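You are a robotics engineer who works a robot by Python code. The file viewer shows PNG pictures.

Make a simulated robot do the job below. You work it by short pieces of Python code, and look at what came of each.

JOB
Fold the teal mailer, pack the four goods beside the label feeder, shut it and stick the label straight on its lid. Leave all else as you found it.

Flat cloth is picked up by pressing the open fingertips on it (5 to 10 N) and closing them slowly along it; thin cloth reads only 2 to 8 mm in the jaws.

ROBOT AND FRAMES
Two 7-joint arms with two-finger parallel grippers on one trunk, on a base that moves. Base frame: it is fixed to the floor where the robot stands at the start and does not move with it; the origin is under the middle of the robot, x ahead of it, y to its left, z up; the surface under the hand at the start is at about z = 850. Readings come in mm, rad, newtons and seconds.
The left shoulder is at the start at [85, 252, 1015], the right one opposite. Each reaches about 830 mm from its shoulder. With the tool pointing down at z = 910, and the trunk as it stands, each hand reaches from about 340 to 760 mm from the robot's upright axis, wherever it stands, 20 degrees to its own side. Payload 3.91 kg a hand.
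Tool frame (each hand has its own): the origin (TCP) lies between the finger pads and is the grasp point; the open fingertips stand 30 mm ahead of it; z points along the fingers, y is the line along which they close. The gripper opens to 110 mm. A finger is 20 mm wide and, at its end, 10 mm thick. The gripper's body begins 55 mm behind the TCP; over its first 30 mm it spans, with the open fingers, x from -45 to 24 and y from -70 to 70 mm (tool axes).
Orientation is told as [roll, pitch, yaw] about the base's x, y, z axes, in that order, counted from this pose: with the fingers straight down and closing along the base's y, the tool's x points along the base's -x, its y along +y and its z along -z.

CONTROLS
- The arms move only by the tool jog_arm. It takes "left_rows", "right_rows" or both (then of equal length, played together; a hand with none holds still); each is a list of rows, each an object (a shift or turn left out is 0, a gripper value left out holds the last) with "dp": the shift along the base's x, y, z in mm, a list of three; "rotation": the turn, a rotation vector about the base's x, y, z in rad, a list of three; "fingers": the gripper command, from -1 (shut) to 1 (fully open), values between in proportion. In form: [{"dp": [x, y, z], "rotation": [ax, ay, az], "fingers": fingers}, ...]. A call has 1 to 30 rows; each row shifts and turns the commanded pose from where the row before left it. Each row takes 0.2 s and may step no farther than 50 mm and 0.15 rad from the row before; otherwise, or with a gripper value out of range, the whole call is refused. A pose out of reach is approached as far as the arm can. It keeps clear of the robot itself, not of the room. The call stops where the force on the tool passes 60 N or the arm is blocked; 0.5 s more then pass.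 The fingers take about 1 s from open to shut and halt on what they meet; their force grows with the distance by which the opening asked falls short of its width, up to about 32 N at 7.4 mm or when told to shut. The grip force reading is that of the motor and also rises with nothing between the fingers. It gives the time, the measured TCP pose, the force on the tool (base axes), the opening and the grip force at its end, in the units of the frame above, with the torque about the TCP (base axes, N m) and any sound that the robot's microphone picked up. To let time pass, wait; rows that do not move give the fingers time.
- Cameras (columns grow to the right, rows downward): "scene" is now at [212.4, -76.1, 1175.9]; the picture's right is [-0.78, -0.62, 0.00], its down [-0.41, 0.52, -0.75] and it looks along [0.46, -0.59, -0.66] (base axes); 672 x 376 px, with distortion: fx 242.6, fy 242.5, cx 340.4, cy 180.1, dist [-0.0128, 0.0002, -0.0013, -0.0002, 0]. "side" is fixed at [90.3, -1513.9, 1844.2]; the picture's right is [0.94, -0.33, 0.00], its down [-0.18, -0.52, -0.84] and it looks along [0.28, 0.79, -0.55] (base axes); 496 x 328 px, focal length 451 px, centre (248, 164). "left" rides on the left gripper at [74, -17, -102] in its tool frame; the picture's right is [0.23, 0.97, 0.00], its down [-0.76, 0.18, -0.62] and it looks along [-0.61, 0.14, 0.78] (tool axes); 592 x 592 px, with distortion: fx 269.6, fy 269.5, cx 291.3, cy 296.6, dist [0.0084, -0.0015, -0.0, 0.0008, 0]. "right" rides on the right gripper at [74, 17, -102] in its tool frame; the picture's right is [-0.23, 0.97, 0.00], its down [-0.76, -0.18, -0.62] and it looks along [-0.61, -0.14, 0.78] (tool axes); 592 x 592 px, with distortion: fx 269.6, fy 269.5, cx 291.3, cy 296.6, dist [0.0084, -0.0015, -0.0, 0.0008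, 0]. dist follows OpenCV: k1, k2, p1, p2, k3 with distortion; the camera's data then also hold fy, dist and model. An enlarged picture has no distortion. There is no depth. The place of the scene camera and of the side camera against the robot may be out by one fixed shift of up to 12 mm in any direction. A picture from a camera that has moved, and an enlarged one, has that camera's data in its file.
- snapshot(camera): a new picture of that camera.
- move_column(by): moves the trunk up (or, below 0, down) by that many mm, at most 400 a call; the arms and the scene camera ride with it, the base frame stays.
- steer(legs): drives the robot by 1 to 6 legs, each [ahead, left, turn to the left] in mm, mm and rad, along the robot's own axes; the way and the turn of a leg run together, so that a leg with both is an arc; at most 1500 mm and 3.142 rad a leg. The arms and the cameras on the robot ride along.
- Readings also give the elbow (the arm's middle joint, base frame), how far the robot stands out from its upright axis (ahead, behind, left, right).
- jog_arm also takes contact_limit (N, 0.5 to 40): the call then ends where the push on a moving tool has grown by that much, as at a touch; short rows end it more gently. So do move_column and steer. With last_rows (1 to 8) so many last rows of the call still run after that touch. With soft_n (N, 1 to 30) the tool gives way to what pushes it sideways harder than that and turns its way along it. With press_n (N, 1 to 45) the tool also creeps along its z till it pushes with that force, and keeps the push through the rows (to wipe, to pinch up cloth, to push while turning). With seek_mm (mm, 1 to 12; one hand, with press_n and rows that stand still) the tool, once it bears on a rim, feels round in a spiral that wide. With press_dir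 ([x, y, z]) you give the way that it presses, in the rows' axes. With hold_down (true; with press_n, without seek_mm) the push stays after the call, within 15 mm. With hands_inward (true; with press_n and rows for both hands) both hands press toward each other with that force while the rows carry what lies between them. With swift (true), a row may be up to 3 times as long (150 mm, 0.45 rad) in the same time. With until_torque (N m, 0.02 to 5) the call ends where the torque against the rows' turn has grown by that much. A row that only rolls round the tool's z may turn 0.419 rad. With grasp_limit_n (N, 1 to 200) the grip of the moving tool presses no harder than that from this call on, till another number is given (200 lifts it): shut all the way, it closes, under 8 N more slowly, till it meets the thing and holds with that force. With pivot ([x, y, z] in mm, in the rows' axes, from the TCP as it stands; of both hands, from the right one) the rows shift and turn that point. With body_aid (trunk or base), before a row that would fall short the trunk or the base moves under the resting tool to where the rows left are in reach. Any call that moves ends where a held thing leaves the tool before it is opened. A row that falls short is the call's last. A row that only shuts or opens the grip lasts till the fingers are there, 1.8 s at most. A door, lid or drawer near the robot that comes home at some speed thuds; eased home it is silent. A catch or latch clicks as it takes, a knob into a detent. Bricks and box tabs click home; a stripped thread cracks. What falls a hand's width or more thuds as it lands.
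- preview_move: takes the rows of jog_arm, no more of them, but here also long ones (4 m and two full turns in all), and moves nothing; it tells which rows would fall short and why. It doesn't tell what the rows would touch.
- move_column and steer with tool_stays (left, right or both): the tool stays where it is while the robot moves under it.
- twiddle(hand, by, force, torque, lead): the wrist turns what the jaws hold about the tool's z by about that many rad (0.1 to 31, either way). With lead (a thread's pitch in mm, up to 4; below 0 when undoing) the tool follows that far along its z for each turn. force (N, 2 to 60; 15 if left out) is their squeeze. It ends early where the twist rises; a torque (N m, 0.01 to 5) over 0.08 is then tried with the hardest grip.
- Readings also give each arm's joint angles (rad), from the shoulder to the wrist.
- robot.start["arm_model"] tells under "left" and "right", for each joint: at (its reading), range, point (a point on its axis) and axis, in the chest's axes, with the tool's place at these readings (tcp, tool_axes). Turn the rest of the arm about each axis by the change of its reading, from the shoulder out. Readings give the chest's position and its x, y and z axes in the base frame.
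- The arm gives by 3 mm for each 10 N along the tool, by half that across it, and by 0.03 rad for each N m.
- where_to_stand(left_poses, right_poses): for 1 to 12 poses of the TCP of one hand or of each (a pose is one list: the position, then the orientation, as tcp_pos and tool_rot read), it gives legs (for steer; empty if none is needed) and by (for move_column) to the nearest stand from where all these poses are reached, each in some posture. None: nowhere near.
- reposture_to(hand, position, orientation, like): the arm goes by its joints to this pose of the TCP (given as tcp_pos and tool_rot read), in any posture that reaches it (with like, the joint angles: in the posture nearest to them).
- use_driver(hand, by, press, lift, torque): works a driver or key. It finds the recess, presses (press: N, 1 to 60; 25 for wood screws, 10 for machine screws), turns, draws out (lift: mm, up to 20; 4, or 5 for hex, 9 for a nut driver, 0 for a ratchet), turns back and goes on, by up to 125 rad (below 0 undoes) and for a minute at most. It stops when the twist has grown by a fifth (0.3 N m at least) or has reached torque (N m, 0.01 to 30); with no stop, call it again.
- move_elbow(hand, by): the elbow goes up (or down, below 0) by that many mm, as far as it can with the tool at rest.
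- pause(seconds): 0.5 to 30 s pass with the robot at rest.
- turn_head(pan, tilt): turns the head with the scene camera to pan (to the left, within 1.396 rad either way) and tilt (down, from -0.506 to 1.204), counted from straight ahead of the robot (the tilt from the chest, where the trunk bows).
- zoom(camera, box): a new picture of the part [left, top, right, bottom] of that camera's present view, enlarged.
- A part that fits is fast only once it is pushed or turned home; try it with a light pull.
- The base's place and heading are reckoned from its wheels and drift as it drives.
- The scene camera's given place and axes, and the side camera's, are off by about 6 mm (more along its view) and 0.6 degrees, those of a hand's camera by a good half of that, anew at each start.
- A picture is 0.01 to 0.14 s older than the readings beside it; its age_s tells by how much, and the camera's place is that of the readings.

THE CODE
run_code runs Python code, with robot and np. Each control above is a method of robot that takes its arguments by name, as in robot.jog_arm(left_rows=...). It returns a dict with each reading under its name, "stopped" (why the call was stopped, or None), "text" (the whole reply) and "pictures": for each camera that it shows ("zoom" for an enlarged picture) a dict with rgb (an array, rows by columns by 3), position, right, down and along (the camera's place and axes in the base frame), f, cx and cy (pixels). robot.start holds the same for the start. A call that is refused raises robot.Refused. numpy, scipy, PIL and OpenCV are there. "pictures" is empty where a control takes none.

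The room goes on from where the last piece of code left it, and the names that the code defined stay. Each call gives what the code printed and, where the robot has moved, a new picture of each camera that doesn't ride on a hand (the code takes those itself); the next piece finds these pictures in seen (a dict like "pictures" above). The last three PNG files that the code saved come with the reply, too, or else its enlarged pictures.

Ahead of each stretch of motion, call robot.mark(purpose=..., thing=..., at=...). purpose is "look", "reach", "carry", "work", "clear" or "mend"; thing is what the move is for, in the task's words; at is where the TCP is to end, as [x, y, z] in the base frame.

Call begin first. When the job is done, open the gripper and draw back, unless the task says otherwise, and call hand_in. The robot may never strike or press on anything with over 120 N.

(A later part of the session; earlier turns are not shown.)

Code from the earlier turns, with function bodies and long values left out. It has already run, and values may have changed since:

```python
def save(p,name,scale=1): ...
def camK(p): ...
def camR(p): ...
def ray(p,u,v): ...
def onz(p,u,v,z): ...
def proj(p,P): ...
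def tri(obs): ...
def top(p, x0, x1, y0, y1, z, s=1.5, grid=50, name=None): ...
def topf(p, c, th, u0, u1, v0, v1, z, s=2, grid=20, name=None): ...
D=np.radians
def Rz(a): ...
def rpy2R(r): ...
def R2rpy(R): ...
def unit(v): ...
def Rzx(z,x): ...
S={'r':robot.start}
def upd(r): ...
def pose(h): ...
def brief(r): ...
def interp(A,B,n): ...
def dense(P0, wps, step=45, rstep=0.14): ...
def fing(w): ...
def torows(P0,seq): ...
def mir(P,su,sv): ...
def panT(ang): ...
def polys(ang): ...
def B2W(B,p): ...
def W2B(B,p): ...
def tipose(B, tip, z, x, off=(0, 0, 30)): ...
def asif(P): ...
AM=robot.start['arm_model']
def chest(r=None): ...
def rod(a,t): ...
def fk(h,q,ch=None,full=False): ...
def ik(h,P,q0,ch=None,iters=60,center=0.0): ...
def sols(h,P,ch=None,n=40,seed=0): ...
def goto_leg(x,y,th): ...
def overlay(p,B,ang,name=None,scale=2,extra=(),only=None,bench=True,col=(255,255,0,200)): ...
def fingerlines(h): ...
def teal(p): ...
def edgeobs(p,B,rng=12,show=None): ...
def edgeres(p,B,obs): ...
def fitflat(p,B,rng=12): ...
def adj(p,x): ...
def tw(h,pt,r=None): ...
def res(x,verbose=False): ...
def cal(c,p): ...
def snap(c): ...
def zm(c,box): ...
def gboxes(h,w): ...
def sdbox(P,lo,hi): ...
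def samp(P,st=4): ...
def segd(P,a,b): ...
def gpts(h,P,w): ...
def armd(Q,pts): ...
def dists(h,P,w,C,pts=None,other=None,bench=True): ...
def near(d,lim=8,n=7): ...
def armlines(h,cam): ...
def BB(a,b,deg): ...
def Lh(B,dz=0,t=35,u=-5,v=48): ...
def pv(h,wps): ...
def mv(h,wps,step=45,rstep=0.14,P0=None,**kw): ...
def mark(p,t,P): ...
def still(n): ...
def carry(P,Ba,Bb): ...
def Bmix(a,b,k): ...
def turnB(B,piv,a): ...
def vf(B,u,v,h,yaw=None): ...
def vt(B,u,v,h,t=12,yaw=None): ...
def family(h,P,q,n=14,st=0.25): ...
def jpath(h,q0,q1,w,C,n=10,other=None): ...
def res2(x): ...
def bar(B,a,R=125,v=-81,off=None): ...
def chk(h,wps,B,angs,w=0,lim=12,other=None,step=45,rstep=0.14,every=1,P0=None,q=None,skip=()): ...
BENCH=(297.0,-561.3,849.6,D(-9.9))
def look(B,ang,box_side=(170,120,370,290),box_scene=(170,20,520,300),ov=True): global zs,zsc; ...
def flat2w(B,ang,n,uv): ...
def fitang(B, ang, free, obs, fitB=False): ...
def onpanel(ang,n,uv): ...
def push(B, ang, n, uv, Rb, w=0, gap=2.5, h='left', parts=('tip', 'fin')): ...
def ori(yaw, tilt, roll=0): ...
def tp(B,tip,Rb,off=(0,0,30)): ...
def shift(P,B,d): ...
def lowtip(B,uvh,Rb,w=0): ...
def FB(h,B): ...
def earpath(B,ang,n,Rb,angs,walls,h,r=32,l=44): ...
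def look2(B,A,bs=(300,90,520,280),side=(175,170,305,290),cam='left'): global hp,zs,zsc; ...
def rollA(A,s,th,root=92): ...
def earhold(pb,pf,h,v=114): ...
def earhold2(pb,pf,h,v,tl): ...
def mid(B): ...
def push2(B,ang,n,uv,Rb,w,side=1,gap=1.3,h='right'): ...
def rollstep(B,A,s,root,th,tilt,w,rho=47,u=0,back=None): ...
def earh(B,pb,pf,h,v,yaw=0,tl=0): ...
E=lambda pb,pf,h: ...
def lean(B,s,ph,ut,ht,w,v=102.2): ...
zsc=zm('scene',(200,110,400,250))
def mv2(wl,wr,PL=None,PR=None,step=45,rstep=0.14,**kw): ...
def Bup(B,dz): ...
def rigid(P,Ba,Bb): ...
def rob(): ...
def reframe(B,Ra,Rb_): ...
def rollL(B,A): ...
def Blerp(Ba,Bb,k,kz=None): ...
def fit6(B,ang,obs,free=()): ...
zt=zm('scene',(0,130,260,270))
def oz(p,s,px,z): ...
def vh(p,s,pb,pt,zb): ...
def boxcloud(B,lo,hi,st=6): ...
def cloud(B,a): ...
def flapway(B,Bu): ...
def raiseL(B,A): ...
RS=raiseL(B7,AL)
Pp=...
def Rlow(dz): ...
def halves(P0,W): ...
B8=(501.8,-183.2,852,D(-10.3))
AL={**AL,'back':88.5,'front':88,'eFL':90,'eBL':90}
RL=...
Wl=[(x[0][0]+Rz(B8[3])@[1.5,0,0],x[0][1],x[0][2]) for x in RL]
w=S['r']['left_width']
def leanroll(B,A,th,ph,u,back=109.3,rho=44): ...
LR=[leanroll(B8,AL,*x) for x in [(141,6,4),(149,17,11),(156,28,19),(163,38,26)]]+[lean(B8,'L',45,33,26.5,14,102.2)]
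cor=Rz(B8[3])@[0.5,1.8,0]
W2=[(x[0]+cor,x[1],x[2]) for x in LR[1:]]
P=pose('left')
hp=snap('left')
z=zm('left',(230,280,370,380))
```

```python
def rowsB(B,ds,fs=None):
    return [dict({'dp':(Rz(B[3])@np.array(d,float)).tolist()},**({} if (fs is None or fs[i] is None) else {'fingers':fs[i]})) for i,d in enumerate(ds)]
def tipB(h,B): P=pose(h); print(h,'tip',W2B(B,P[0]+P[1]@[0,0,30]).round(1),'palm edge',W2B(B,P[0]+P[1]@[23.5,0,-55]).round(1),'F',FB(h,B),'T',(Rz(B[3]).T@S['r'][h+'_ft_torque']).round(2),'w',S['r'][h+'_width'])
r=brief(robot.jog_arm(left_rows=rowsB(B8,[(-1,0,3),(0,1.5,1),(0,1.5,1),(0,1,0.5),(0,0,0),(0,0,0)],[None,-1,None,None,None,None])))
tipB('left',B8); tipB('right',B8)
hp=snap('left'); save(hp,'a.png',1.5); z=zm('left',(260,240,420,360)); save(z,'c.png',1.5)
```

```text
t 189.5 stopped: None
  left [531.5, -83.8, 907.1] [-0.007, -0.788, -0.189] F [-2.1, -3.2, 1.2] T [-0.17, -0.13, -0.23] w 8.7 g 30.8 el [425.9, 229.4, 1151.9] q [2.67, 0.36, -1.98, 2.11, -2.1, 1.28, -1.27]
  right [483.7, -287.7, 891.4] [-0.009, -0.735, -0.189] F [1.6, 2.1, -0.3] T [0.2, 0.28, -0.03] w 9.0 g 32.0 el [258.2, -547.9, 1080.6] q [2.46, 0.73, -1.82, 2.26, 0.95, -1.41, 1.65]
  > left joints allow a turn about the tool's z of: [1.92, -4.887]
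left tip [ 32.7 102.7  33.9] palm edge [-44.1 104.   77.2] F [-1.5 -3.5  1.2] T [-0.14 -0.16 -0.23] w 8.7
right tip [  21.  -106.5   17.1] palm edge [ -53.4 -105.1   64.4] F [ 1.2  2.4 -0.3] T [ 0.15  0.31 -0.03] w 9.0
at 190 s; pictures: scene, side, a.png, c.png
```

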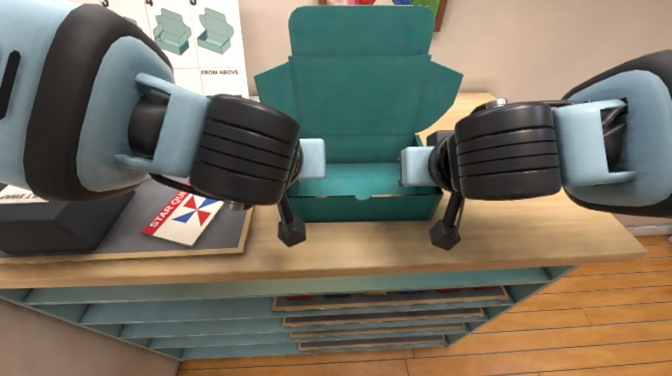

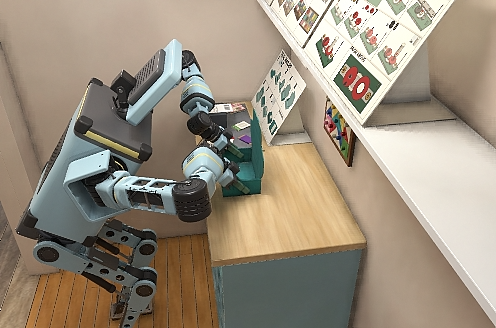

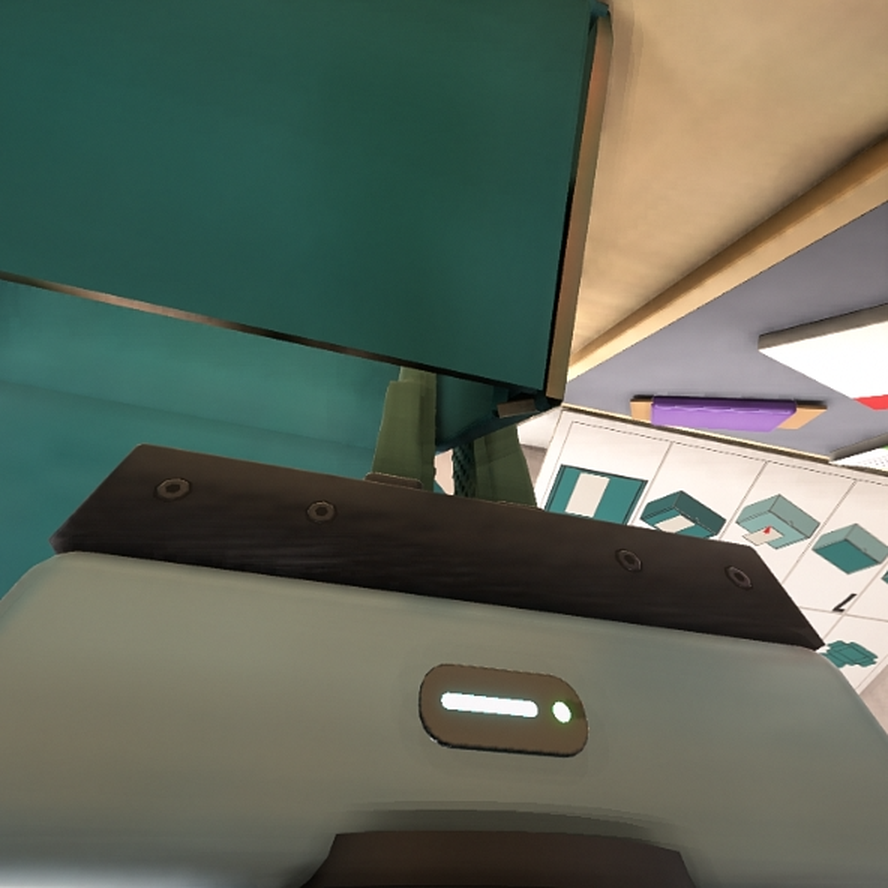

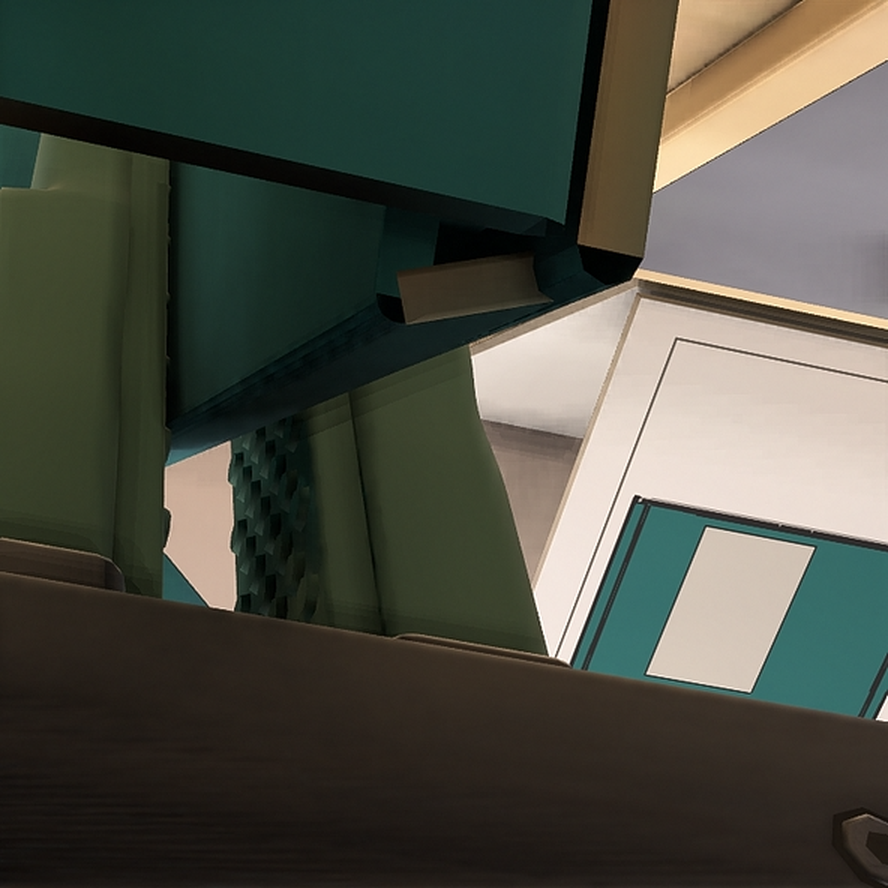

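```python
r=brief(robot.jog_arm(left_rows=still(11),press_n=32,press_dir=[0,0,-1],grasp_limit_n=10))
tipB('left',B8); tipB('right',B8)
z=zm('left',(260,240,420,360)); save(z,'c.png',1.5)
```

```text
t 191.9 stopped: None
  left [529.5, -83.4, 892.2] [-0.009, -0.766, -0.187] F [0.9, -1.8, 31.2] T [0.27, 1.27, -0.42] w 9.4 g 8.4 el [429.5, 227.6, 1143.4] q [2.63, 0.36, -1.99, 2.09, -2.12, 1.27, -1.27]
  right [483.9, -287.7, 891.7] [-0.01, -0.737, -0.194] F [2.6, 1.3, 0.7] T [0.18, 0.33, -0.12] w 9.0 g 31.6 el [253.9, -547.2, 1079.3] q [2.46, 0.73, -1.82, 2.26, 0.95, -1.42, 1.65]
  > left joints allow a turn about the tool's z of: [1.92, -5.061]
  > heard: click, click
left tip [ 30.2 102.7  18.6] palm edge [-45.6 104.   63.5] F [ 1.2 -1.6 31.2] T [ 0.04  1.3  -0.42] w 9.4
right tip [  21.2 -106.6   17.5] palm edge [ -53.3 -104.7   64.6] F [2.3 1.7 0.7] T [ 0.12  0.36 -0.12] w 9.0
at 192 s; pictures: scene, side, c.png
```

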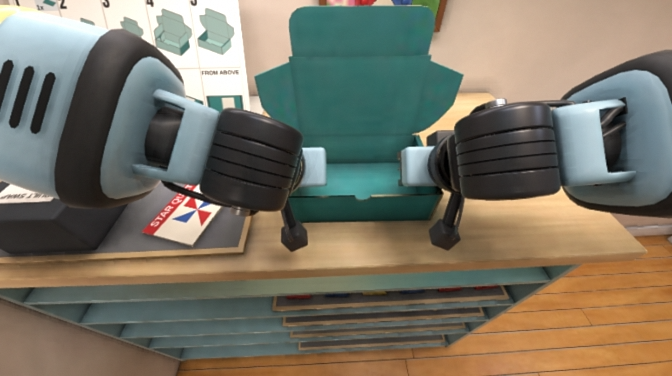

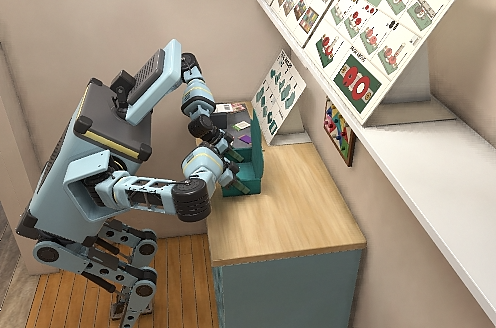

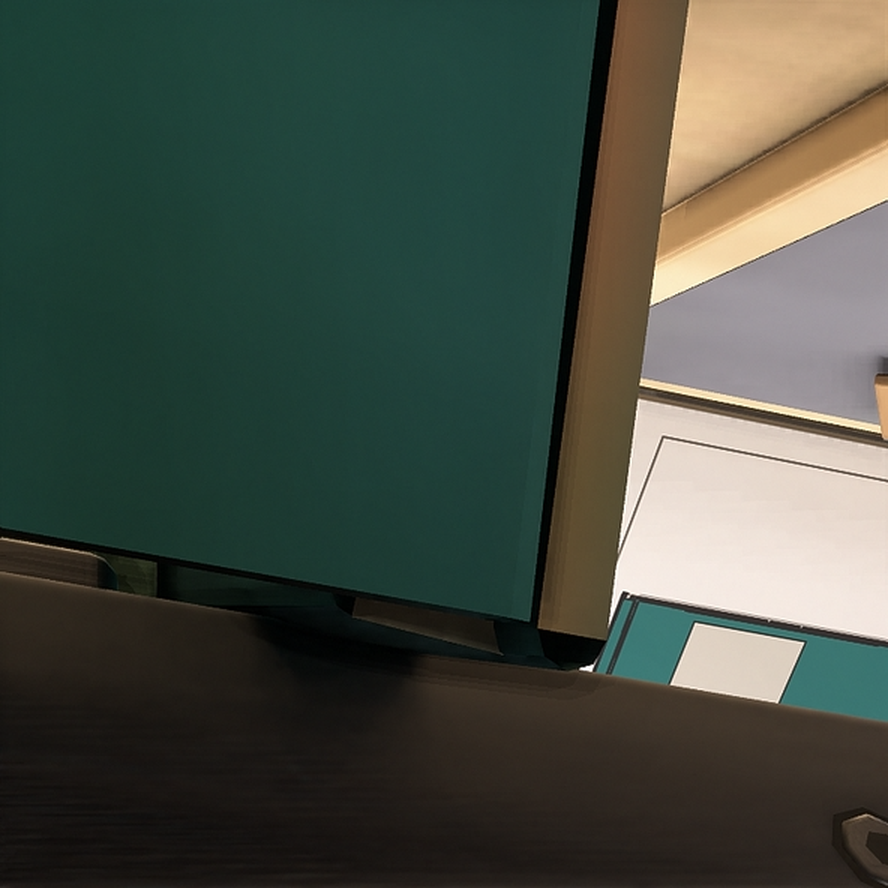

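```python
zs2=zm('side',(192,95,262,155)); save(zs2,'a.png',2.2)
print(zs2['rgb'].shape)
p0=cal('scene',robot.start['pictures']['scene']); save(p0,'b.png',2)
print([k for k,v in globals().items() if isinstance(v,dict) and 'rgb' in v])
```

```text
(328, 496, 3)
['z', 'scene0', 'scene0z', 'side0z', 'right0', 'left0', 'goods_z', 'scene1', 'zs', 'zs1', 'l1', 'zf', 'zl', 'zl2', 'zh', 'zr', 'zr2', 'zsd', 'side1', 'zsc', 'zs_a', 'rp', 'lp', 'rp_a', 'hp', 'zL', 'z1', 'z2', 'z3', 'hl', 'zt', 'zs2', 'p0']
at 192 s; pictures: a.png, b.png
```

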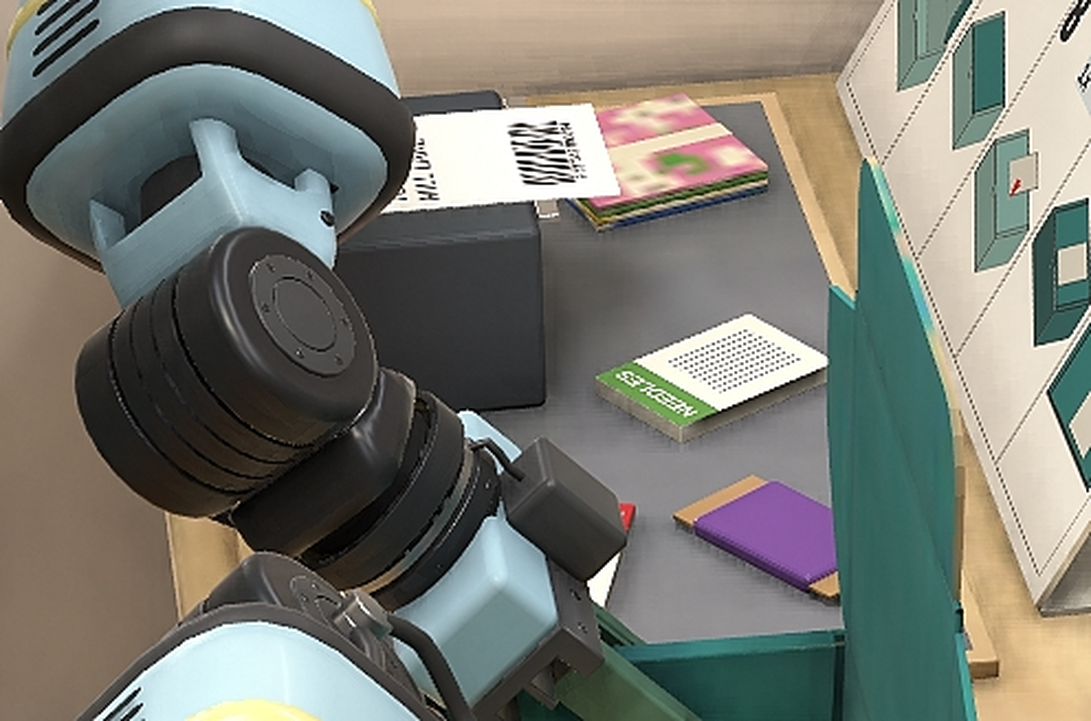

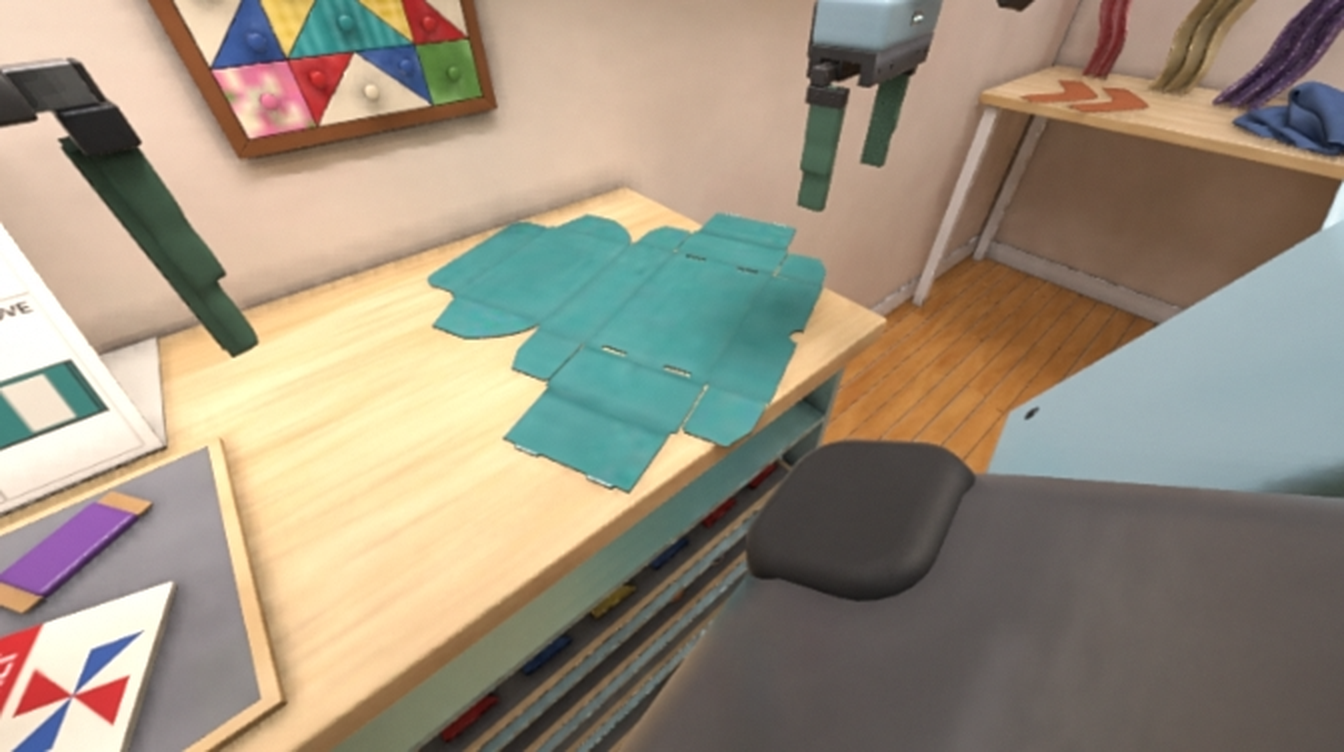

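```python
print('tray back right',oz(zs2,2.2,(998,661),856).round(1))
print('needles',[oz(zs2,2.2,p,864).round(1) for p in [(750,314),(682,428),(596,378)]], vh(zs2,2.2,(683,442),(682,428),856))
print('ribbon',[oz(zs2,2.2,p,861).round(1) for p in [(673,516),(753,476),(831,596),(692,527),(771,481),(810,586)]],vh(zs2,2.2,(810,592),(810,584),856))
print('bundle',vh(zs2,2.2,(602,232),(601,209),856),vh(zs2,2.2,(768,189),(769,166),856),[oz(zs2,2.2,p,870).round(1) for p in [(601,209),(769,166),(684,95)]])
print('feeder back right',vh(zs2,2.2,(546,405),(541,232),856))
print('label',[oz(zs2,2.2,p,930).round(1) for p in [(621,196),(591,104)]])
for a,b in [((750,314),(707,158)),((682,428),(888,222)),((596,378),(722,278))]:
    print(tri([(zs2,a[0]/2.2-.5,a[1]/2.2-.5),(zt,b[0]/2-.5,b[1]/2-.5)]))
for a,b in [((621,196),(565,97)),((591,104),(305,105))]:
    print(tri([(zs2,a[0]/2.2-.5,a[1]/2.2-.5),(zt,b[0]/2-.5,b[1]/2-.5)]))
```

```text
tray back right [663.2 -43.1 856. ]
needles [array([660. , 207.1, 864. ]), array([608.5, 133. , 864. ]), array([590.5, 179.3, 864. ])] (array([610. , 136.6, 856. ]), array([609.7, 136.7, 861.8]))
ribbon [array([587.2,  79. , 861. ]), array([623.1,  96.3, 861. ]), array([621.4,   8.6, 861. ]), array([591.1,  69.5, 861. ]), array([627.9,  90.7, 861. ]), array([616.8,  17.4, 861. ])] (array([618.2,  21.4, 856. ]), array([618.2,  21.4, 859.2]))
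bundle (array([632.4, 304.5, 856. ]), array([632.3, 304.6, 866. ])) (array([705.2, 317.3, 856. ]), array([705.6, 317.2, 866.1])) [array([630., 297., 870.]), array([703.1, 309.7, 870. ]), array([691.7, 381.1, 870. ])]
feeder back right (array([571.2, 179.9, 856. ]), array([571.6, 179.8, 927.2]))
label [array([605.8, 191.8, 930. ]), array([618.4, 267.9, 930. ])]
(array([659.86729187, 206.15664271, 865.61814487]), array([1., 1.]))
(array([608.47585559, 132.09438339, 865.29486152]), array([0.7, 0.7]))
(array([590.88417083, 179.43491153, 864.96485147]), array([1., 1.]))
(array([605.53543121, 190.4980771 , 931.9788234 ]), array([1.2, 1.2]))
(array([617.32775827, 264.30277156, 932.7743401 ]), array([0.9, 0.9]))
at 192 s; pictures: none, as the robot has not moved
```

```python
AT={'back':88.5,'front':88,'lid':0,'tuck':-2,**{k:90 for k in['eFR','eBR','eFL','eBL','sideR','stripR','inR','sideL','stripL','inL']}}
# box pose from the two gripped walls
pl=pose('left'); pr=pose('right'); B9=(502.6,-184.2,852,D(-10.85))
tipB('left',B9); tipB('right',B9)
def vert(x,y,z,deg): return tp((x,y,0,D(deg)),(0,0,z),ori(0,0,0))
GO={'book':(511.6,76.9,-26.6,85,110),'needles':(634.2,169.4,21.6,50,74),'ribbon':(622.3,52.5,-64,40,78),'bundle':(662,342,9.7,73,74)}
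WL=[lean(B9,'L',44,29,24,34,102.5),lean(B9,'L',40,18,48,40,103),(*tp(B9,(4,110,80),ori(-3,28,0)),70),(*tp(B9,(-22,185,88),ori(-10,12,0)),100),(*vert(511.6,76.9,925,-26.6),106)]
WR=[lean(B9,'R',44,20,22,34,103.5),lean(B9,'R',45,8,46,40,104),(*tp(B9,(-2,-114,84),ori(10,48,0)),40),(*tp(B9,(20,-140,160),ori(48,68,0)),40),(*tp(B9,(66,-128,222),ori(90,90,0)),36)]
chk('left',WL,B9,AT,w=9,lim=14,every=2); print()
q=chk('right',WR,B9,AT,w=9,lim=14,every=2); print()
def onflap(B,ang,n,uv,Rloc,w):
    # tip centre at flat point uv of panel n, tool axes Rloc given in the flat blank's frame
    T=panT(ang)[n]; return (*tp(mid(B),(T@np.array([uv[0],uv[1],0,1.]))[:3],T[:3,:3]@Rloc),w)
Rt=Rzx([0,1,0],[-1,0,0])
print(np.round(panT(AT)['tuck'][:3,:3]@Rt,2),np.round(ori(90,90,0),2))
for t in (-2,30,60,90,110):
    an={**AT,'tuck':t}; W=onflap(B9,an,'tuck',(256+34,-71),Rt,2.5); q=chk('right',[W],B9,an,w=2.5,lim=14,every=20,q=q,P0=WR[-1][:2] if t<0 else Pp,skip=('/tuck',)); Pp=W[:2]
print(pv('right',WR))
```

```text
left tip [ 28.2 103.8  18.6] palm edge [-47.6 104.4  63.5] F [ 1.2 -1.6 31.2] T [ 0.03  1.3  -0.42] w 9.4
right tip [  21.3 -105.6   17.5] palm edge [ -53.2 -104.4   64.6] F [2.3 1.8 0.7] T [ 0.11  0.36 -0.12] w 9.0
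1 [ 29. 102.  24.] q [2.6, 0.3, -2.0, 2.1, -2.1, 1.3, -1.3]  body/stripL:5 body/inL:5 body/sideL:5 body/eFL:8 fin+/sideL:14 tip+/sideL:14
2 [ 18. 103.  48.] q [2.7, 0.4, -1.9, 2.1, -1.9, 1.3, -1.4]  
4 [  4. 110.  80.] q [2.7, 0.4, -1.8, 2.0, -1.6, 1.3, -1.7]  
6 [-13. 160.  85.] q [2.7, 0.6, -1.8, 1.9, -1.4, 1.4, -1.9]  
7 [-22. 185.  88.] q [2.7, 0.6, -1.8, 1.9, -1.3, 1.4, -2.1]  
8 [-31. 221.  80.] q [2.7, 0.7, -1.8, 1.9, -1.2, 1.5, -2.2]  
9 [-40. 258.  73.] q [2.7, 0.8, -1.8, 1.9, -1.2, 1.6, -2.4]  

1 [  20. -104.   22.] q [2.5, 0.7, -1.8, 2.3, 0.9, -1.4, 1.7]  body/sideR:3 body/stripR:3 body/inR:3 body/eFR:6 body/front:11 tip+/inR:13
2 [   8. -104.   46.] q [2.5, 0.7, -1.8, 2.3, 1.0, -1.5, 1.7]  
4 [  -2. -114.   84.] q [2.6, 0.9, -1.7, 2.4, 1.0, -1.3, 1.5]  tip+/stripR:14 tip+/inR:14
6 [   7. -122.  109.] q [2.6, 1.1, -1.7, 2.4, 1.0, -1.0, 1.2]  
8 [  14. -131.  134.] q [2.6, 1.2, -1.7, 2.3, 1.2, -0.7, 0.8]  
10 [  20. -140.  160.] q [2.6, 1.3, -1.7, 2.2, 1.6, -0.5, 0.2]  
12 [  36. -134.  181.] q [2.4, 1.2, -1.6, 2.0, 2.4, -0.5, -0.7]  tip-/wingR:11
14 [  52. -130.  201.] q [2.2, 1.1, -1.4, 1.7, 2.8, -0.8, -1.1]  
16 [  66. -128.  222.] q [2.0, 0.9, -1.1, 1.4, 2.8, -1.1, -1.2]  

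[[-0.06 -1.    0.  ]
 [ 0.    0.    1.  ]
 [-1.    0.06  0.  ]] [[ 0. -1.  0.]
 [ 0.  0.  1.]
 [-1.  0. -0.]]
2 [ 72. -71. 223.] q [2.0, 0.8, -1.2, 1.4, 2.8, -1.0, -1.2]  
4 [ 54. -71. 219.] q [1.9, 0.9, -1.0, 1.5, 2.7, -1.0, -1.6]  
4 [ 41. -71. 207.] q [1.8, 0.9, -0.9, 1.6, 2.6, -1.0, -2.1]  
4 [ 36. -71. 190.] q [1.7, 0.8, -0.8, 1.6, 2.5, -1.0, -2.6]  body/wingR:12
3 [ 38. -71. 179.] q [1.6, 0.8, -0.7, 1.6, 2.5, -1.0, -2.9]  body/wingR:7
every row is in reach
at 192 s; pictures: scene, side
```

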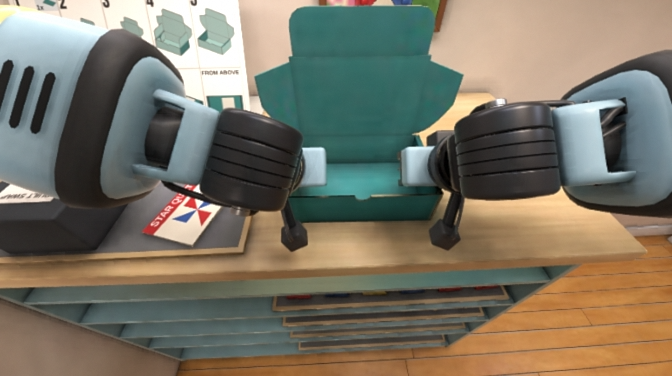

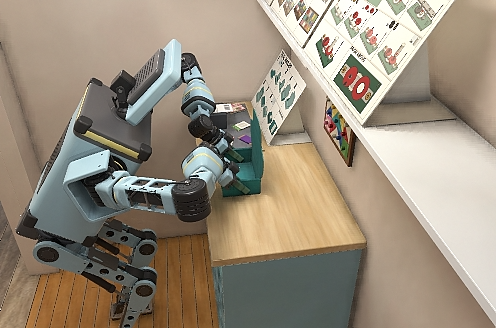

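```python
print(AM['right']['range'].round(2).T, AM['left']['range'].round(2).T)
def wingP(B,ang,s,beta=45,s0=76,d0=20,w=2.5,cam=1):
    sg=1 if s=='L' else -1; b=D(beta)
    z=np.array([-np.sin(b),-sg*np.cos(b),0]); x=cam*np.array([-np.cos(b),sg*np.sin(b),0])
    return onflap(B,ang,'wing'+s,(128.2+s0,sg*(95.8+d0)),np.column_stack([x,np.cross(z,x),z]),w)
def tuckP(B,ang,beta=0,rho=34,v0=-71,w=2.5,cam=1):
    b=D(beta); z=np.array([-np.sin(b),np.cos(b),0]); x=cam*np.array([-np.cos(b),-np.sin(b),0])
    return onflap(B,ang,'tuck',(256+rho,v0),np.column_stack([x,np.cross(z,x),z]),w)
qR0=np.array(S['r']['right_joint angles']); qL0=np.array(S['r']['left_joint angles'])
for beta in (0,20,35):
    print('tuck beta',beta); q=qR0; Pp=pose('right')
    W0=tuckP(B9,AT,beta,v0=-130,rho=34+60*np.tan(D(beta)))
    for Wx in WR[:3]+[W0]:
        for P in dense(Pp,[Wx]): q,e,_=ik('right',P[:2],q,center=0.05)
        Pp=Wx[:2]
    for t in (-2,55,110):
        an={**AT,'tuck':t}; W=tuckP(B9,an,beta,rho=34-beta/4); q=chk('right',[W],B9,an,w=2.5,lim=14,every=40,q=q,P0=Pp,skip=('/tuck',)); Pp=W[:2]
AK={**AT,'tuck':48}
for s,h,q0 in (('R','right',qR0),('L','left',qL0)):
    print('wing',s); seq=[(90,0),(90,20),(90,40),(60,0),(30,0),(0,0)]
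    for order in ([(90,0),(90,20),(90,40)],[(90,0),(60,0),(30,0),(0,0)]):
        q=q0; Pp=pose(h)
        for g,l in order:
            an={**AK,'wingL':g,'wingR':g,'lid':l}; W=wingP(B9,an,s); q=chk(h,[W],B9,an,w=2.5,lim=16,every=40,q=q,P0=Pp,skip=('/wing'+s,)); Pp=W[:2]
```

```text
[[-1.15 -0.4  -2.57  0.03 -2.86 -2.01 -3.  ]
 [ 2.97  2.57  2.57  2.51  2.86  2.01  3.  ]] [[-1.15 -0.4  -2.57  0.03 -2.86 -2.01 -3.  ]
 [ 2.97  2.57  2.57  2.51  2.86  2.01  3.  ]]
tuck beta 0
2 [ 72. -71. 223.] q [1.6, 0.4, -0.3, 1.4, 2.0, -1.4, -0.7]  elb/bench:-15
8 [ 43. -71. 210.] q [1.5, 0.4, -0.1, 1.6, 1.9, -1.4, -1.6]  elb/bench:-29
7 [ 38. -71. 179.] q [1.4, 0.3, -0.0, 1.6, 1.9, -1.5, -2.6]  elb/bench:-33 body/wingR:7 fore/bench:9
tuck beta 20
2 [ 72. -71. 218.] q [1.9, 0.6, -0.6, 1.4, 2.0, -1.5, -0.7]  
8 [ 47. -71. 207.] q [1.6, 0.7, -0.4, 1.8, 1.8, -1.1, -1.4]  
7 [ 43. -71. 180.] q [1.3, 0.5, -0.2, 1.9, 1.8, -0.9, -2.5]  elb/bench:-15 fore/bench:-10
tuck beta 35
2 [ 72. -71. 215.] q [2.1, 0.6, -0.8, 1.3, 2.1, -1.6, -0.7]  
8 [ 50. -71. 204.] q [1.8, 0.9, -0.7, 2.0, 1.6, -1.0, -1.1]  
7 [ 46. -71. 181.] q [1.4, 1.0, -0.7, 2.1, 1.6, -0.2, -2.1]  tip+/lid:12
wing R
3 [ 49. -96. 138.] q [2.6, 0.7, -1.7, 2.1, 1.2, -1.4, 1.4]  tip+/lid:13 tip-/lid:13 box/tuck:15
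3 [ 24. -96. 127.] q [2.6, 0.7, -1.8, 2.4, 0.8, -1.5, 1.8]  tip+/lid:13 tip-/lid:13 box/tuck:15
3 [  4. -96. 109.] q [1.8, 0.7, -1.3, 2.5, -0.1, -1.8, 1.3] ERR13 tip+/lid:14 tip-/lid:14 box/tuck:16
3 [ 49. -96. 138.] q [2.6, 0.7, -1.7, 2.1, 1.2, -1.4, 1.4]  tip+/lid:13 tip-/lid:13 box/tuck:15
4 [  52. -106.  138.] q [2.6, 0.9, -1.6, 2.1, 1.4, -1.1, 0.7]  tip+/lid:13 tip-/lid:13
4 [  59. -113.  138.] q [2.4, 1.0, -1.5, 1.8, 1.9, -1.0, -0.2]  tip+/lid:13 tip-/lid:13
4 [  69. -116.  138.] q [2.3, 0.8, -1.4, 1.4, 2.3, -1.4, -0.9]  tip+/lid:13 tip-/lid:13
wing L
3 [ 49.  96. 138.] q [2.8, 0.4, -1.8, 1.9, -1.8, 1.3, -1.6]  tip+/lid:13 tip-/lid:13 box/tuck:15
3 [ 24.  96. 127.] q [2.8, 0.3, -2.0, 2.2, -2.2, 1.4, -1.1]  tip+/lid:13 tip-/lid:13 box/tuck:15
3 [  4.  96. 109.] q [2.8, 0.2, -2.1, 2.3, -2.6, 1.8, -0.8]  tip-/lid:14 tip+/lid:14 box/tuck:16
3 [ 49.  96. 138.] q [2.8, 0.4, -1.8, 1.9, -1.8, 1.3, -1.6]  tip+/lid:13 tip-/lid:13 box/tuck:15
4 [ 52. 106. 138.] q [2.7, 0.6, -1.8, 2.0, -1.7, 1.0, -2.2]  tip-/lid:13 tip+/lid:13
4 [ 59. 113. 138.] q [2.2, 0.8, -1.2, 1.8, -1.5, 1.1, -3.0] ERR126 tip-/lid:13 tip+/lid:13
4 [ 69. 116. 138.] q [1.2, 0.5, -0.1, 1.7, -1.6, 1.8, -3.0] ERR542 fore/feeder:-64 fore/label:-51 elb/bench:-33 fore/bench:-33 elb/feeder:-32 wrist/label:-23
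at 192 s; pictures: none, as the robot has not moved
```

```python
def swiv(h,pts):
    s,e,w=pts[1],pts[3],pts[5]; a=unit(w-s); d=np.array([0,0,-1.]); d=unit(d-a*(d@a)); r=e-s; r=r-a*(r@a)
    return np.degrees(np.arctan2(np.cross(d,r)@a,d@r))*(1 if h=='left' else -1)
def ikp(h,P,q,zel=None):
    # stay as near to the last posture as can be
    return ik(h,P,q)
def track(h,wps,q,P0,label='',B=None,angs=None,skip=(),lim=14):
    A=P0
    for i,W in enumerate(wps):
        worst=0
        for P in dense(A,[W]): q,e,pts=ik(h,P[:2],q); worst=max(worst,e)
        d={}
        if B is not None:
            Bi=B[i] if isinstance(B,list) else B
            d={k:v for k,v in dists(h,W[:2],W[2],cloud(Bi,angs[i]),pts).items() if not any(s_ in k for s_ in skip)}
        print(label,i,'q',q.round(1).tolist(),'sw',round(swiv(h,pts)),'el',W2B(BENCH,pts[3]).round(0),'' if worst<1 else f'ERR{worst:.0f}',near(d,lim,5) if d else ''); A=W
    return q
def tuckP(B,ang,s='R',beta=0,rho=34,v0=71,w=2.5,cam=1):
    sg=1 if s=='L' else -1; b=D(beta); z=np.array([-np.sin(b),-sg*np.cos(b),0]); x=cam*np.array([-np.cos(b),sg*np.sin(b),0])
    return onflap(B,ang,'tuck',(256+rho,sg*v0),np.column_stack([x,np.cross(z,x),z]),w)
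for h in('left','right'): print(h,swiv(h,fk(h,np.array(S['r'][h+'_joint angles']),None,True)[2]))
Pv=(*tp(B9,(0,50,90),ori(0,0,0)),60); qv=track('left',[Pv],qL0,pose('left'),'L vert')
for beta in (0,15,30):
    angs=[{**AT,'tuck':t} for t in(-2,35,70,110)]
    q=track('left',[tuckP(B9,a,'L',beta,34-beta/4,cam=-1) for a in angs],qv,Pv,f'L tuck b{beta}',B9,angs,('/tuck',))
angs=[{**AK,'wingL':g,'wingR':g,'lid':l} for g,l in[(0,0),(45,0),(90,0),(90,20),(90,40)]]; Bs=[B9]*3+[tuple(B2W(B9,[d,0,0]))+(B9[3],) for d in(25,55)]
track('left',[wingP(B,a,'L',cam=-1) for B,a in zip(Bs,angs)],qv,Pv,'L wing',Bs,angs,('/wingL',))
track('right',WR[:3],qR0,pose('right'),'R out')
q=track('right',[wingP(B,a,'R') for B,a in zip(Bs,angs)],qR0,pose('right'),'R wing',Bs,angs,('/wingR',))
for beta in (15,30):
    angs=[{**AT,'tuck':t} for t in(-2,35,70,110)]
    q=track('right',[tuckP(B9,a,'R',beta,34-beta/4) for a in angs],qR0,pose('right'),f'R tuck b{beta}',B9,angs,('/tuck',))
```

```text
left 117.90083436918874
right 101.95552862216863
L vert 0 q [2.6, 0.2, -1.7, 1.4, -1.1, 1.6, -2.0] sw 110 el [  2. 734. 303.]  
L tuck b0 0 q [2.2, 0.7, -1.4, 1.4, -0.2, 0.8, -1.2] sw 81 el [-19. 889. 169.]  
L tuck b0 1 q [2.1, 0.7, -1.2, 1.6, -0.4, 0.8, -1.8] sw 75 el [-26. 899. 142.]  
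L tuck b0 2 q [1.9, 0.7, -1.1, 1.6, -0.5, 0.8, -2.3] sw 69 el [-32. 900. 111.]  elb/feeder:2 elb/label:7 fore/label:8 fore/feeder:12
L tuck b0 3 q [1.8, 0.6, -0.9, 1.6, -0.7, 0.8, -2.9] sw 62 el [-35. 890.  72.]  elb/feeder:-28 elb/label:-22 fore/label:-22 fore/feeder:-18 body/wingL:7
L tuck b15 0 q [2.4, 0.6, -1.5, 1.4, -0.4, 0.9, -1.0] sw 87 el [-18. 879. 217.]  
L tuck b15 1 q [2.3, 0.7, -1.4, 1.7, -0.6, 0.7, -1.5] sw 84 el [-37. 913. 196.]  
L tuck b15 2 q [2.1, 0.8, -1.3, 1.8, -0.8, 0.5, -2.0] sw 79 el [-50. 930. 151.]  
L tuck b15 3 q [1.7, 0.7, -0.9, 1.9, -0.9, 0.5, -2.7] sw 64 el [-57. 913.  61.]  fore/feeder:-32 fore/label:-31 elb/feeder:-24 elb/label:-18 body/wingL:12
L tuck b30 0 q [2.5, 0.5, -1.6, 1.3, -0.5, 1.1, -0.9] sw 93 el [-15. 854. 259.]  
L tuck b30 1 q [2.5, 0.7, -1.6, 1.7, -0.9, 0.6, -1.1] sw 94 el [-49. 910. 255.]  
L tuck b30 2 q [2.8, 0.8, -2.0, 2.0, -1.5, -0.0, -1.0] sw 110 el [-80. 925. 293.]  
L tuck b30 3 q [2.8, 0.6, -2.5, 2.0, -1.2, -0.8, -1.9] sw 130 el [-60. 883. 319.]  tip+/lid:13
L wing 0 q [2.5, 0.6, -1.7, 1.4, -0.7, 1.2, -0.9] sw 98 el [-23. 870. 258.]  tip+/lid:13 tip-/lid:13
L wing 1 q [2.9, 0.6, -2.1, 1.9, -1.3, 0.6, 0.4] sw 120 el [-82. 878. 352.]  tip+/lid:13 tip-/lid:13
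L wing 2 q [2.9, 0.3, -2.0, 1.9, -1.7, 1.2, 1.6] sw 128 el [-59. 786. 382.]  tip-/lid:13 tip+/lid:13
L wing 3 q [2.9, 0.3, -2.1, 2.1, -2.2, 1.3, 2.1] sw 133 el [-52. 770. 380.]  tip+/lid:13 tip-/lid:13
L wing 4 q [2.8, 0.1, -2.3, 2.2, -2.7, 1.6, 2.4] sw 139 el [-23. 728. 349.]  tip+/lid:14 tip-/lid:14
R out 0 q [2.5, 0.7, -1.8, 2.3, 0.9, -1.4, 1.7] sw 102 el [-45.   5. 233.]  
R out 1 q [2.5, 0.7, -1.8, 2.3, 1.0, -1.5, 1.7] sw 102 el [-51.   2. 245.]  
R out 2 q [2.6, 0.9, -1.7, 2.4, 1.0, -1.3, 1.5] sw 99 el [-88. -35. 251.]  
R wing 0 q [2.4, 0.8, -1.5, 1.4, 2.3, -1.3, -0.9] sw 86 el [-56. -11. 221.]  tip+/lid:13 tip-/lid:13
R wing 1 q [2.7, 1.0, -1.8, 2.0, 1.7, -0.9, 0.3] sw 96 el [-111.  -50.  262.]  tip+/lid:13 tip-/lid:13
R wing 2 q [2.8, 0.7, -1.9, 2.1, 1.3, -1.3, 1.5] sw 112 el [-75.  26. 330.]  tip+/lid:13 tip-/lid:13
R wing 3 q [2.8, 0.7, -2.0, 2.3, 0.8, -1.4, 1.8] sw 115 el [-68.  23. 316.]  tip+/lid:13 tip-/lid:13
R wing 4 q [2.6, 0.6, -2.2, 2.4, 0.2, -1.6, 2.1] sw 118 el [-36.  41. 280.]  tip+/lid:14 tip-/lid:14
R tuck b15 0 q [2.2, 0.8, -1.2, 1.4, 2.6, -1.1, -1.0] sw 75 el [-51. -13. 180.]  
R tuck b15 1 q [2.1, 0.9, -1.1, 1.7, 2.5, -0.9, -1.5] sw 73 el [-81. -43. 155.]  
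R tuck b15 2 q [1.9, 1.0, -1.0, 1.8, 2.4, -0.7, -2.0] sw 70 el [-103.  -58.  116.]  
R tuck b15 3 q [1.5, 0.9, -0.7, 1.9, 2.4, -0.7, -2.9] sw 60 el [-112.  -41.   46.]  body/wingR:12
R tuck b30 0 q [2.4, 0.7, -1.3, 1.3, 2.5, -1.3, -0.9] sw 78 el [-41.   5. 218.]  
R tuck b30 1 q [2.3, 0.9, -1.3, 1.7, 2.2, -0.9, -1.2] sw 78 el [-87. -47. 197.]  
R tuck b30 2 q [2.1, 1.1, -1.3, 2.0, 1.9, -0.4, -1.5] sw 80 el [-123.  -76.  164.]  
R tuck b30 3 q [1.5, 1.0, -0.8, 2.1, 2.1, -0.2, -2.6] sw 66 el [-135.  -60.   52.]  tip+/lid:13
at 192 s; pictures: none, as the robot has not moved
```

```python
def back(W,d,w=None): return (W[0]-W[1][:,2]*d,W[1],W[2] if w is None else w)
BT=18
T0=tuckP(B9,AT,'R',BT,30,cam=-1); Tw=back(T0,62,36)
Ra=tp(B9,(-2,-112,84),ori(8,44,12))
mid1=interp(Ra,Tw,2)[0]; mid1=(mid1[0]+Rz(B9[3])@[-14,-22,6],mid1[1],36)
WR=[lean(B9,'R',44,20,22,34,104.5),lean(B9,'R',45,9,46,40,105),(*Ra,40),mid1,Tw]
chk('right',WR,B9,AT,w=9,lim=16,every=2)
q=track('right',WR,qR0,pose('right'),'R')
angs=[{**AT,'tuck':t} for t in(-2,35,70,110)]
q=track('right',[tuckP(B9,a,'R',BT,30,cam=-1) for a in angs],q,Tw,'R tuck',B9,angs,('/tuck',),lim=20)
print(pv('right',WR)); print(pv('left',WL)); print(len(dense(pose('right'),WR)),len(dense(pose('left'),WL)))
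```

```text
1 [  20. -104.   22.] q [2.5, 0.7, -1.8, 2.3, 0.9, -1.4, 1.7]  body/sideR:3 body/stripR:3 body/inR:3 body/eFR:6 body/front:11 tip+/inR:12
2 [   9. -105.   46.] q [2.5, 0.7, -1.8, 2.3, 1.0, -1.4, 1.7]  tip+/inR:15 fin+/inR:15 fin+/stripR:15 tip+/stripR:15
4 [  -2. -112.   84.] q [2.6, 0.9, -1.7, 2.3, 1.1, -1.4, 1.6]  
6 [   2. -120.   98.] q [2.6, 0.9, -1.6, 2.2, 1.4, -1.3, 1.6]  
8 [   6. -127.  114.] q [2.6, 0.9, -1.6, 2.1, 1.6, -1.3, 1.6]  
10 [   9. -134.  130.] q [2.5, 0.9, -1.5, 1.9, 1.8, -1.3, 1.6]  
12 [  13. -140.  148.] q [2.5, 0.9, -1.5, 1.8, 2.0, -1.4, 1.6]  
13 [  16. -143.  157.] q [2.5, 0.9, -1.5, 1.7, 2.1, -1.4, 1.7]  
14 [  21. -141.  166.] q [2.5, 0.9, -1.5, 1.7, 2.2, -1.4, 1.7]  
16 [  33. -138.  183.] q [2.5, 0.9, -1.4, 1.5, 2.3, -1.4, 1.8]  
18 [  45. -135.  201.] q [2.4, 0.9, -1.4, 1.4, 2.5, -1.4, 1.9]  
20 [  59. -132.  219.] q [2.4, 0.9, -1.4, 1.3, 2.6, -1.4, 2.0]  
22 [  73. -130.  238.] q [2.3, 0.9, -1.4, 1.3, 2.7, -1.3, 2.1]  
R 0 q [2.5, 0.7, -1.8, 2.3, 0.9, -1.4, 1.7] sw 102 el [-45.   4. 232.]  
R 1 q [2.5, 0.7, -1.8, 2.3, 1.0, -1.4, 1.7] sw 102 el [-51.   1. 245.]  
R 2 q [2.6, 0.9, -1.7, 2.3, 1.1, -1.4, 1.6] sw 98 el [-79. -26. 251.]  
R 3 q [2.5, 0.9, -1.5, 1.7, 2.1, -1.4, 1.7] sw 84 el [-96. -45. 240.]  
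R 4 q [2.3, 0.9, -1.4, 1.3, 2.7, -1.3, 2.1] sw 79 el [-68. -27. 210.]  
R tuck 0 q [2.3, 0.8, -1.4, 1.4, 2.7, -1.1, 2.1] sw 82 el [-53. -13. 205.]  tip-/lid:19 tip+/lid:19
R tuck 1 q [2.2, 1.0, -1.3, 1.7, 2.5, -0.8, 1.7] sw 79 el [-88. -49. 182.]  tip+/lid:19 tip-/lid:20
R tuck 2 q [2.0, 1.0, -1.1, 1.9, 2.4, -0.6, 1.1] sw 76 el [-112.  -67.  142.]  
R tuck 3 q [1.6, 1.0, -0.8, 1.9, 2.5, -0.5, 0.2] sw 66 el [-120.  -54.   62.]  body/wingR:15 tip-/lid:16 tip+/lid:20
every row is in reach
every row is in reach
22 9
at 192 s; pictures: scene, side
```

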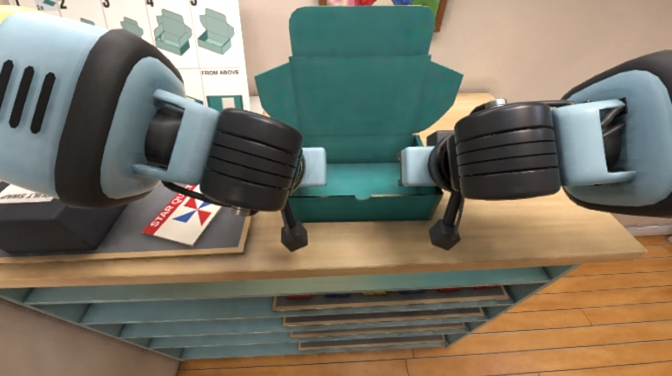

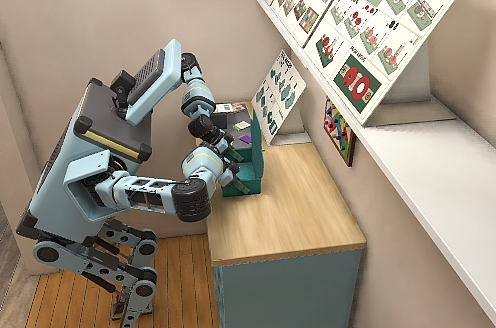

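```python
pl=pose('left'); pr=pose('right')
PLc=(pl[0]+[0,0,-9.3],Rz(B9[3])@ori(0,45,0))
mark('clear','mailer',WL[2])
WL2=[(PLc[0]+[0,0,7],PLc[1],34),(PLc[0]+[0,0,10],PLc[1],34)]+WL[:3]
WR2=[(*pr,34),(*pr,34)]+WR[:3]
r=mv2(WL2,WR2,PL=PLc,PR=pr,rstep=0.12)
mark('reach','booklet',vert(511.6,76.9,860,-26.6))
r=mv2([(*w_,18) for w_ in WL[3:]],WR[3:],PL=WL[2][:2],PR=WR[2][:2])
hl=snap('left'); save(hl,'c.png',2)
zsc=zm('scene',(200,90,500,260)); overlay(zsc,B9,AT,'a.png',2,bench=False)
```

```text
t 194.2 stopped: None
  left [514.6, -73.7, 953.8] [0.0, -0.489, -0.236] F [-0.2, 0.9, 0.7] T [0.04, 0.01, 0.0] w 69.4 g 0.0 el [420.5, 253.6, 1152.1] q [2.65, 0.44, -1.77, 1.98, -1.66, 1.36, -1.65]
  right [459.0, -293.0, 957.3] [0.194, -0.755, -0.329] F [-1.0, 0.4, 0.4] T [0.0, 0.03, 0.03] w 40.0 g 0.1 el [215.8, -577.6, 1101.0] q [2.55, 0.86, -1.69, 2.36, 1.09, -1.38, 1.65]
  > left joints allow a turn about the tool's z of: [1.222, -4.712]
  > right joints allow a turn about the tool's z of: [1.396, -4.712]
t 198.3 stopped: None
  left [513.1, 80.0, 950.4] [0.011, -0.002, -0.458] F [-0.6, 0.3, 0.4] T [0.02, 0.02, 0.02] w 106.6 g 0.1 el [390.9, 359.0, 1118.3] q [2.62, 0.79, -1.74, 1.9, -1.25, 1.61, -2.34]
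  right [546.0, -355.8, 1098.8] [-0.17, 1.24, -1.924] F [0.1, 0.0, 0.4] T [-0.03, 0.0, 0.03] w 35.7 g 0.0 el [229.4, -576.5, 1046.4] q [2.26, 0.85, -1.24, 1.28, 2.6, -1.32, 2.15]
  > left joints allow a turn about the tool's z of: [0.698, -5.411]
  > right joints allow a turn about the tool's z of: [0.873, -5.411]
at 198 s; pictures: scene, side, c.png, a.png
```

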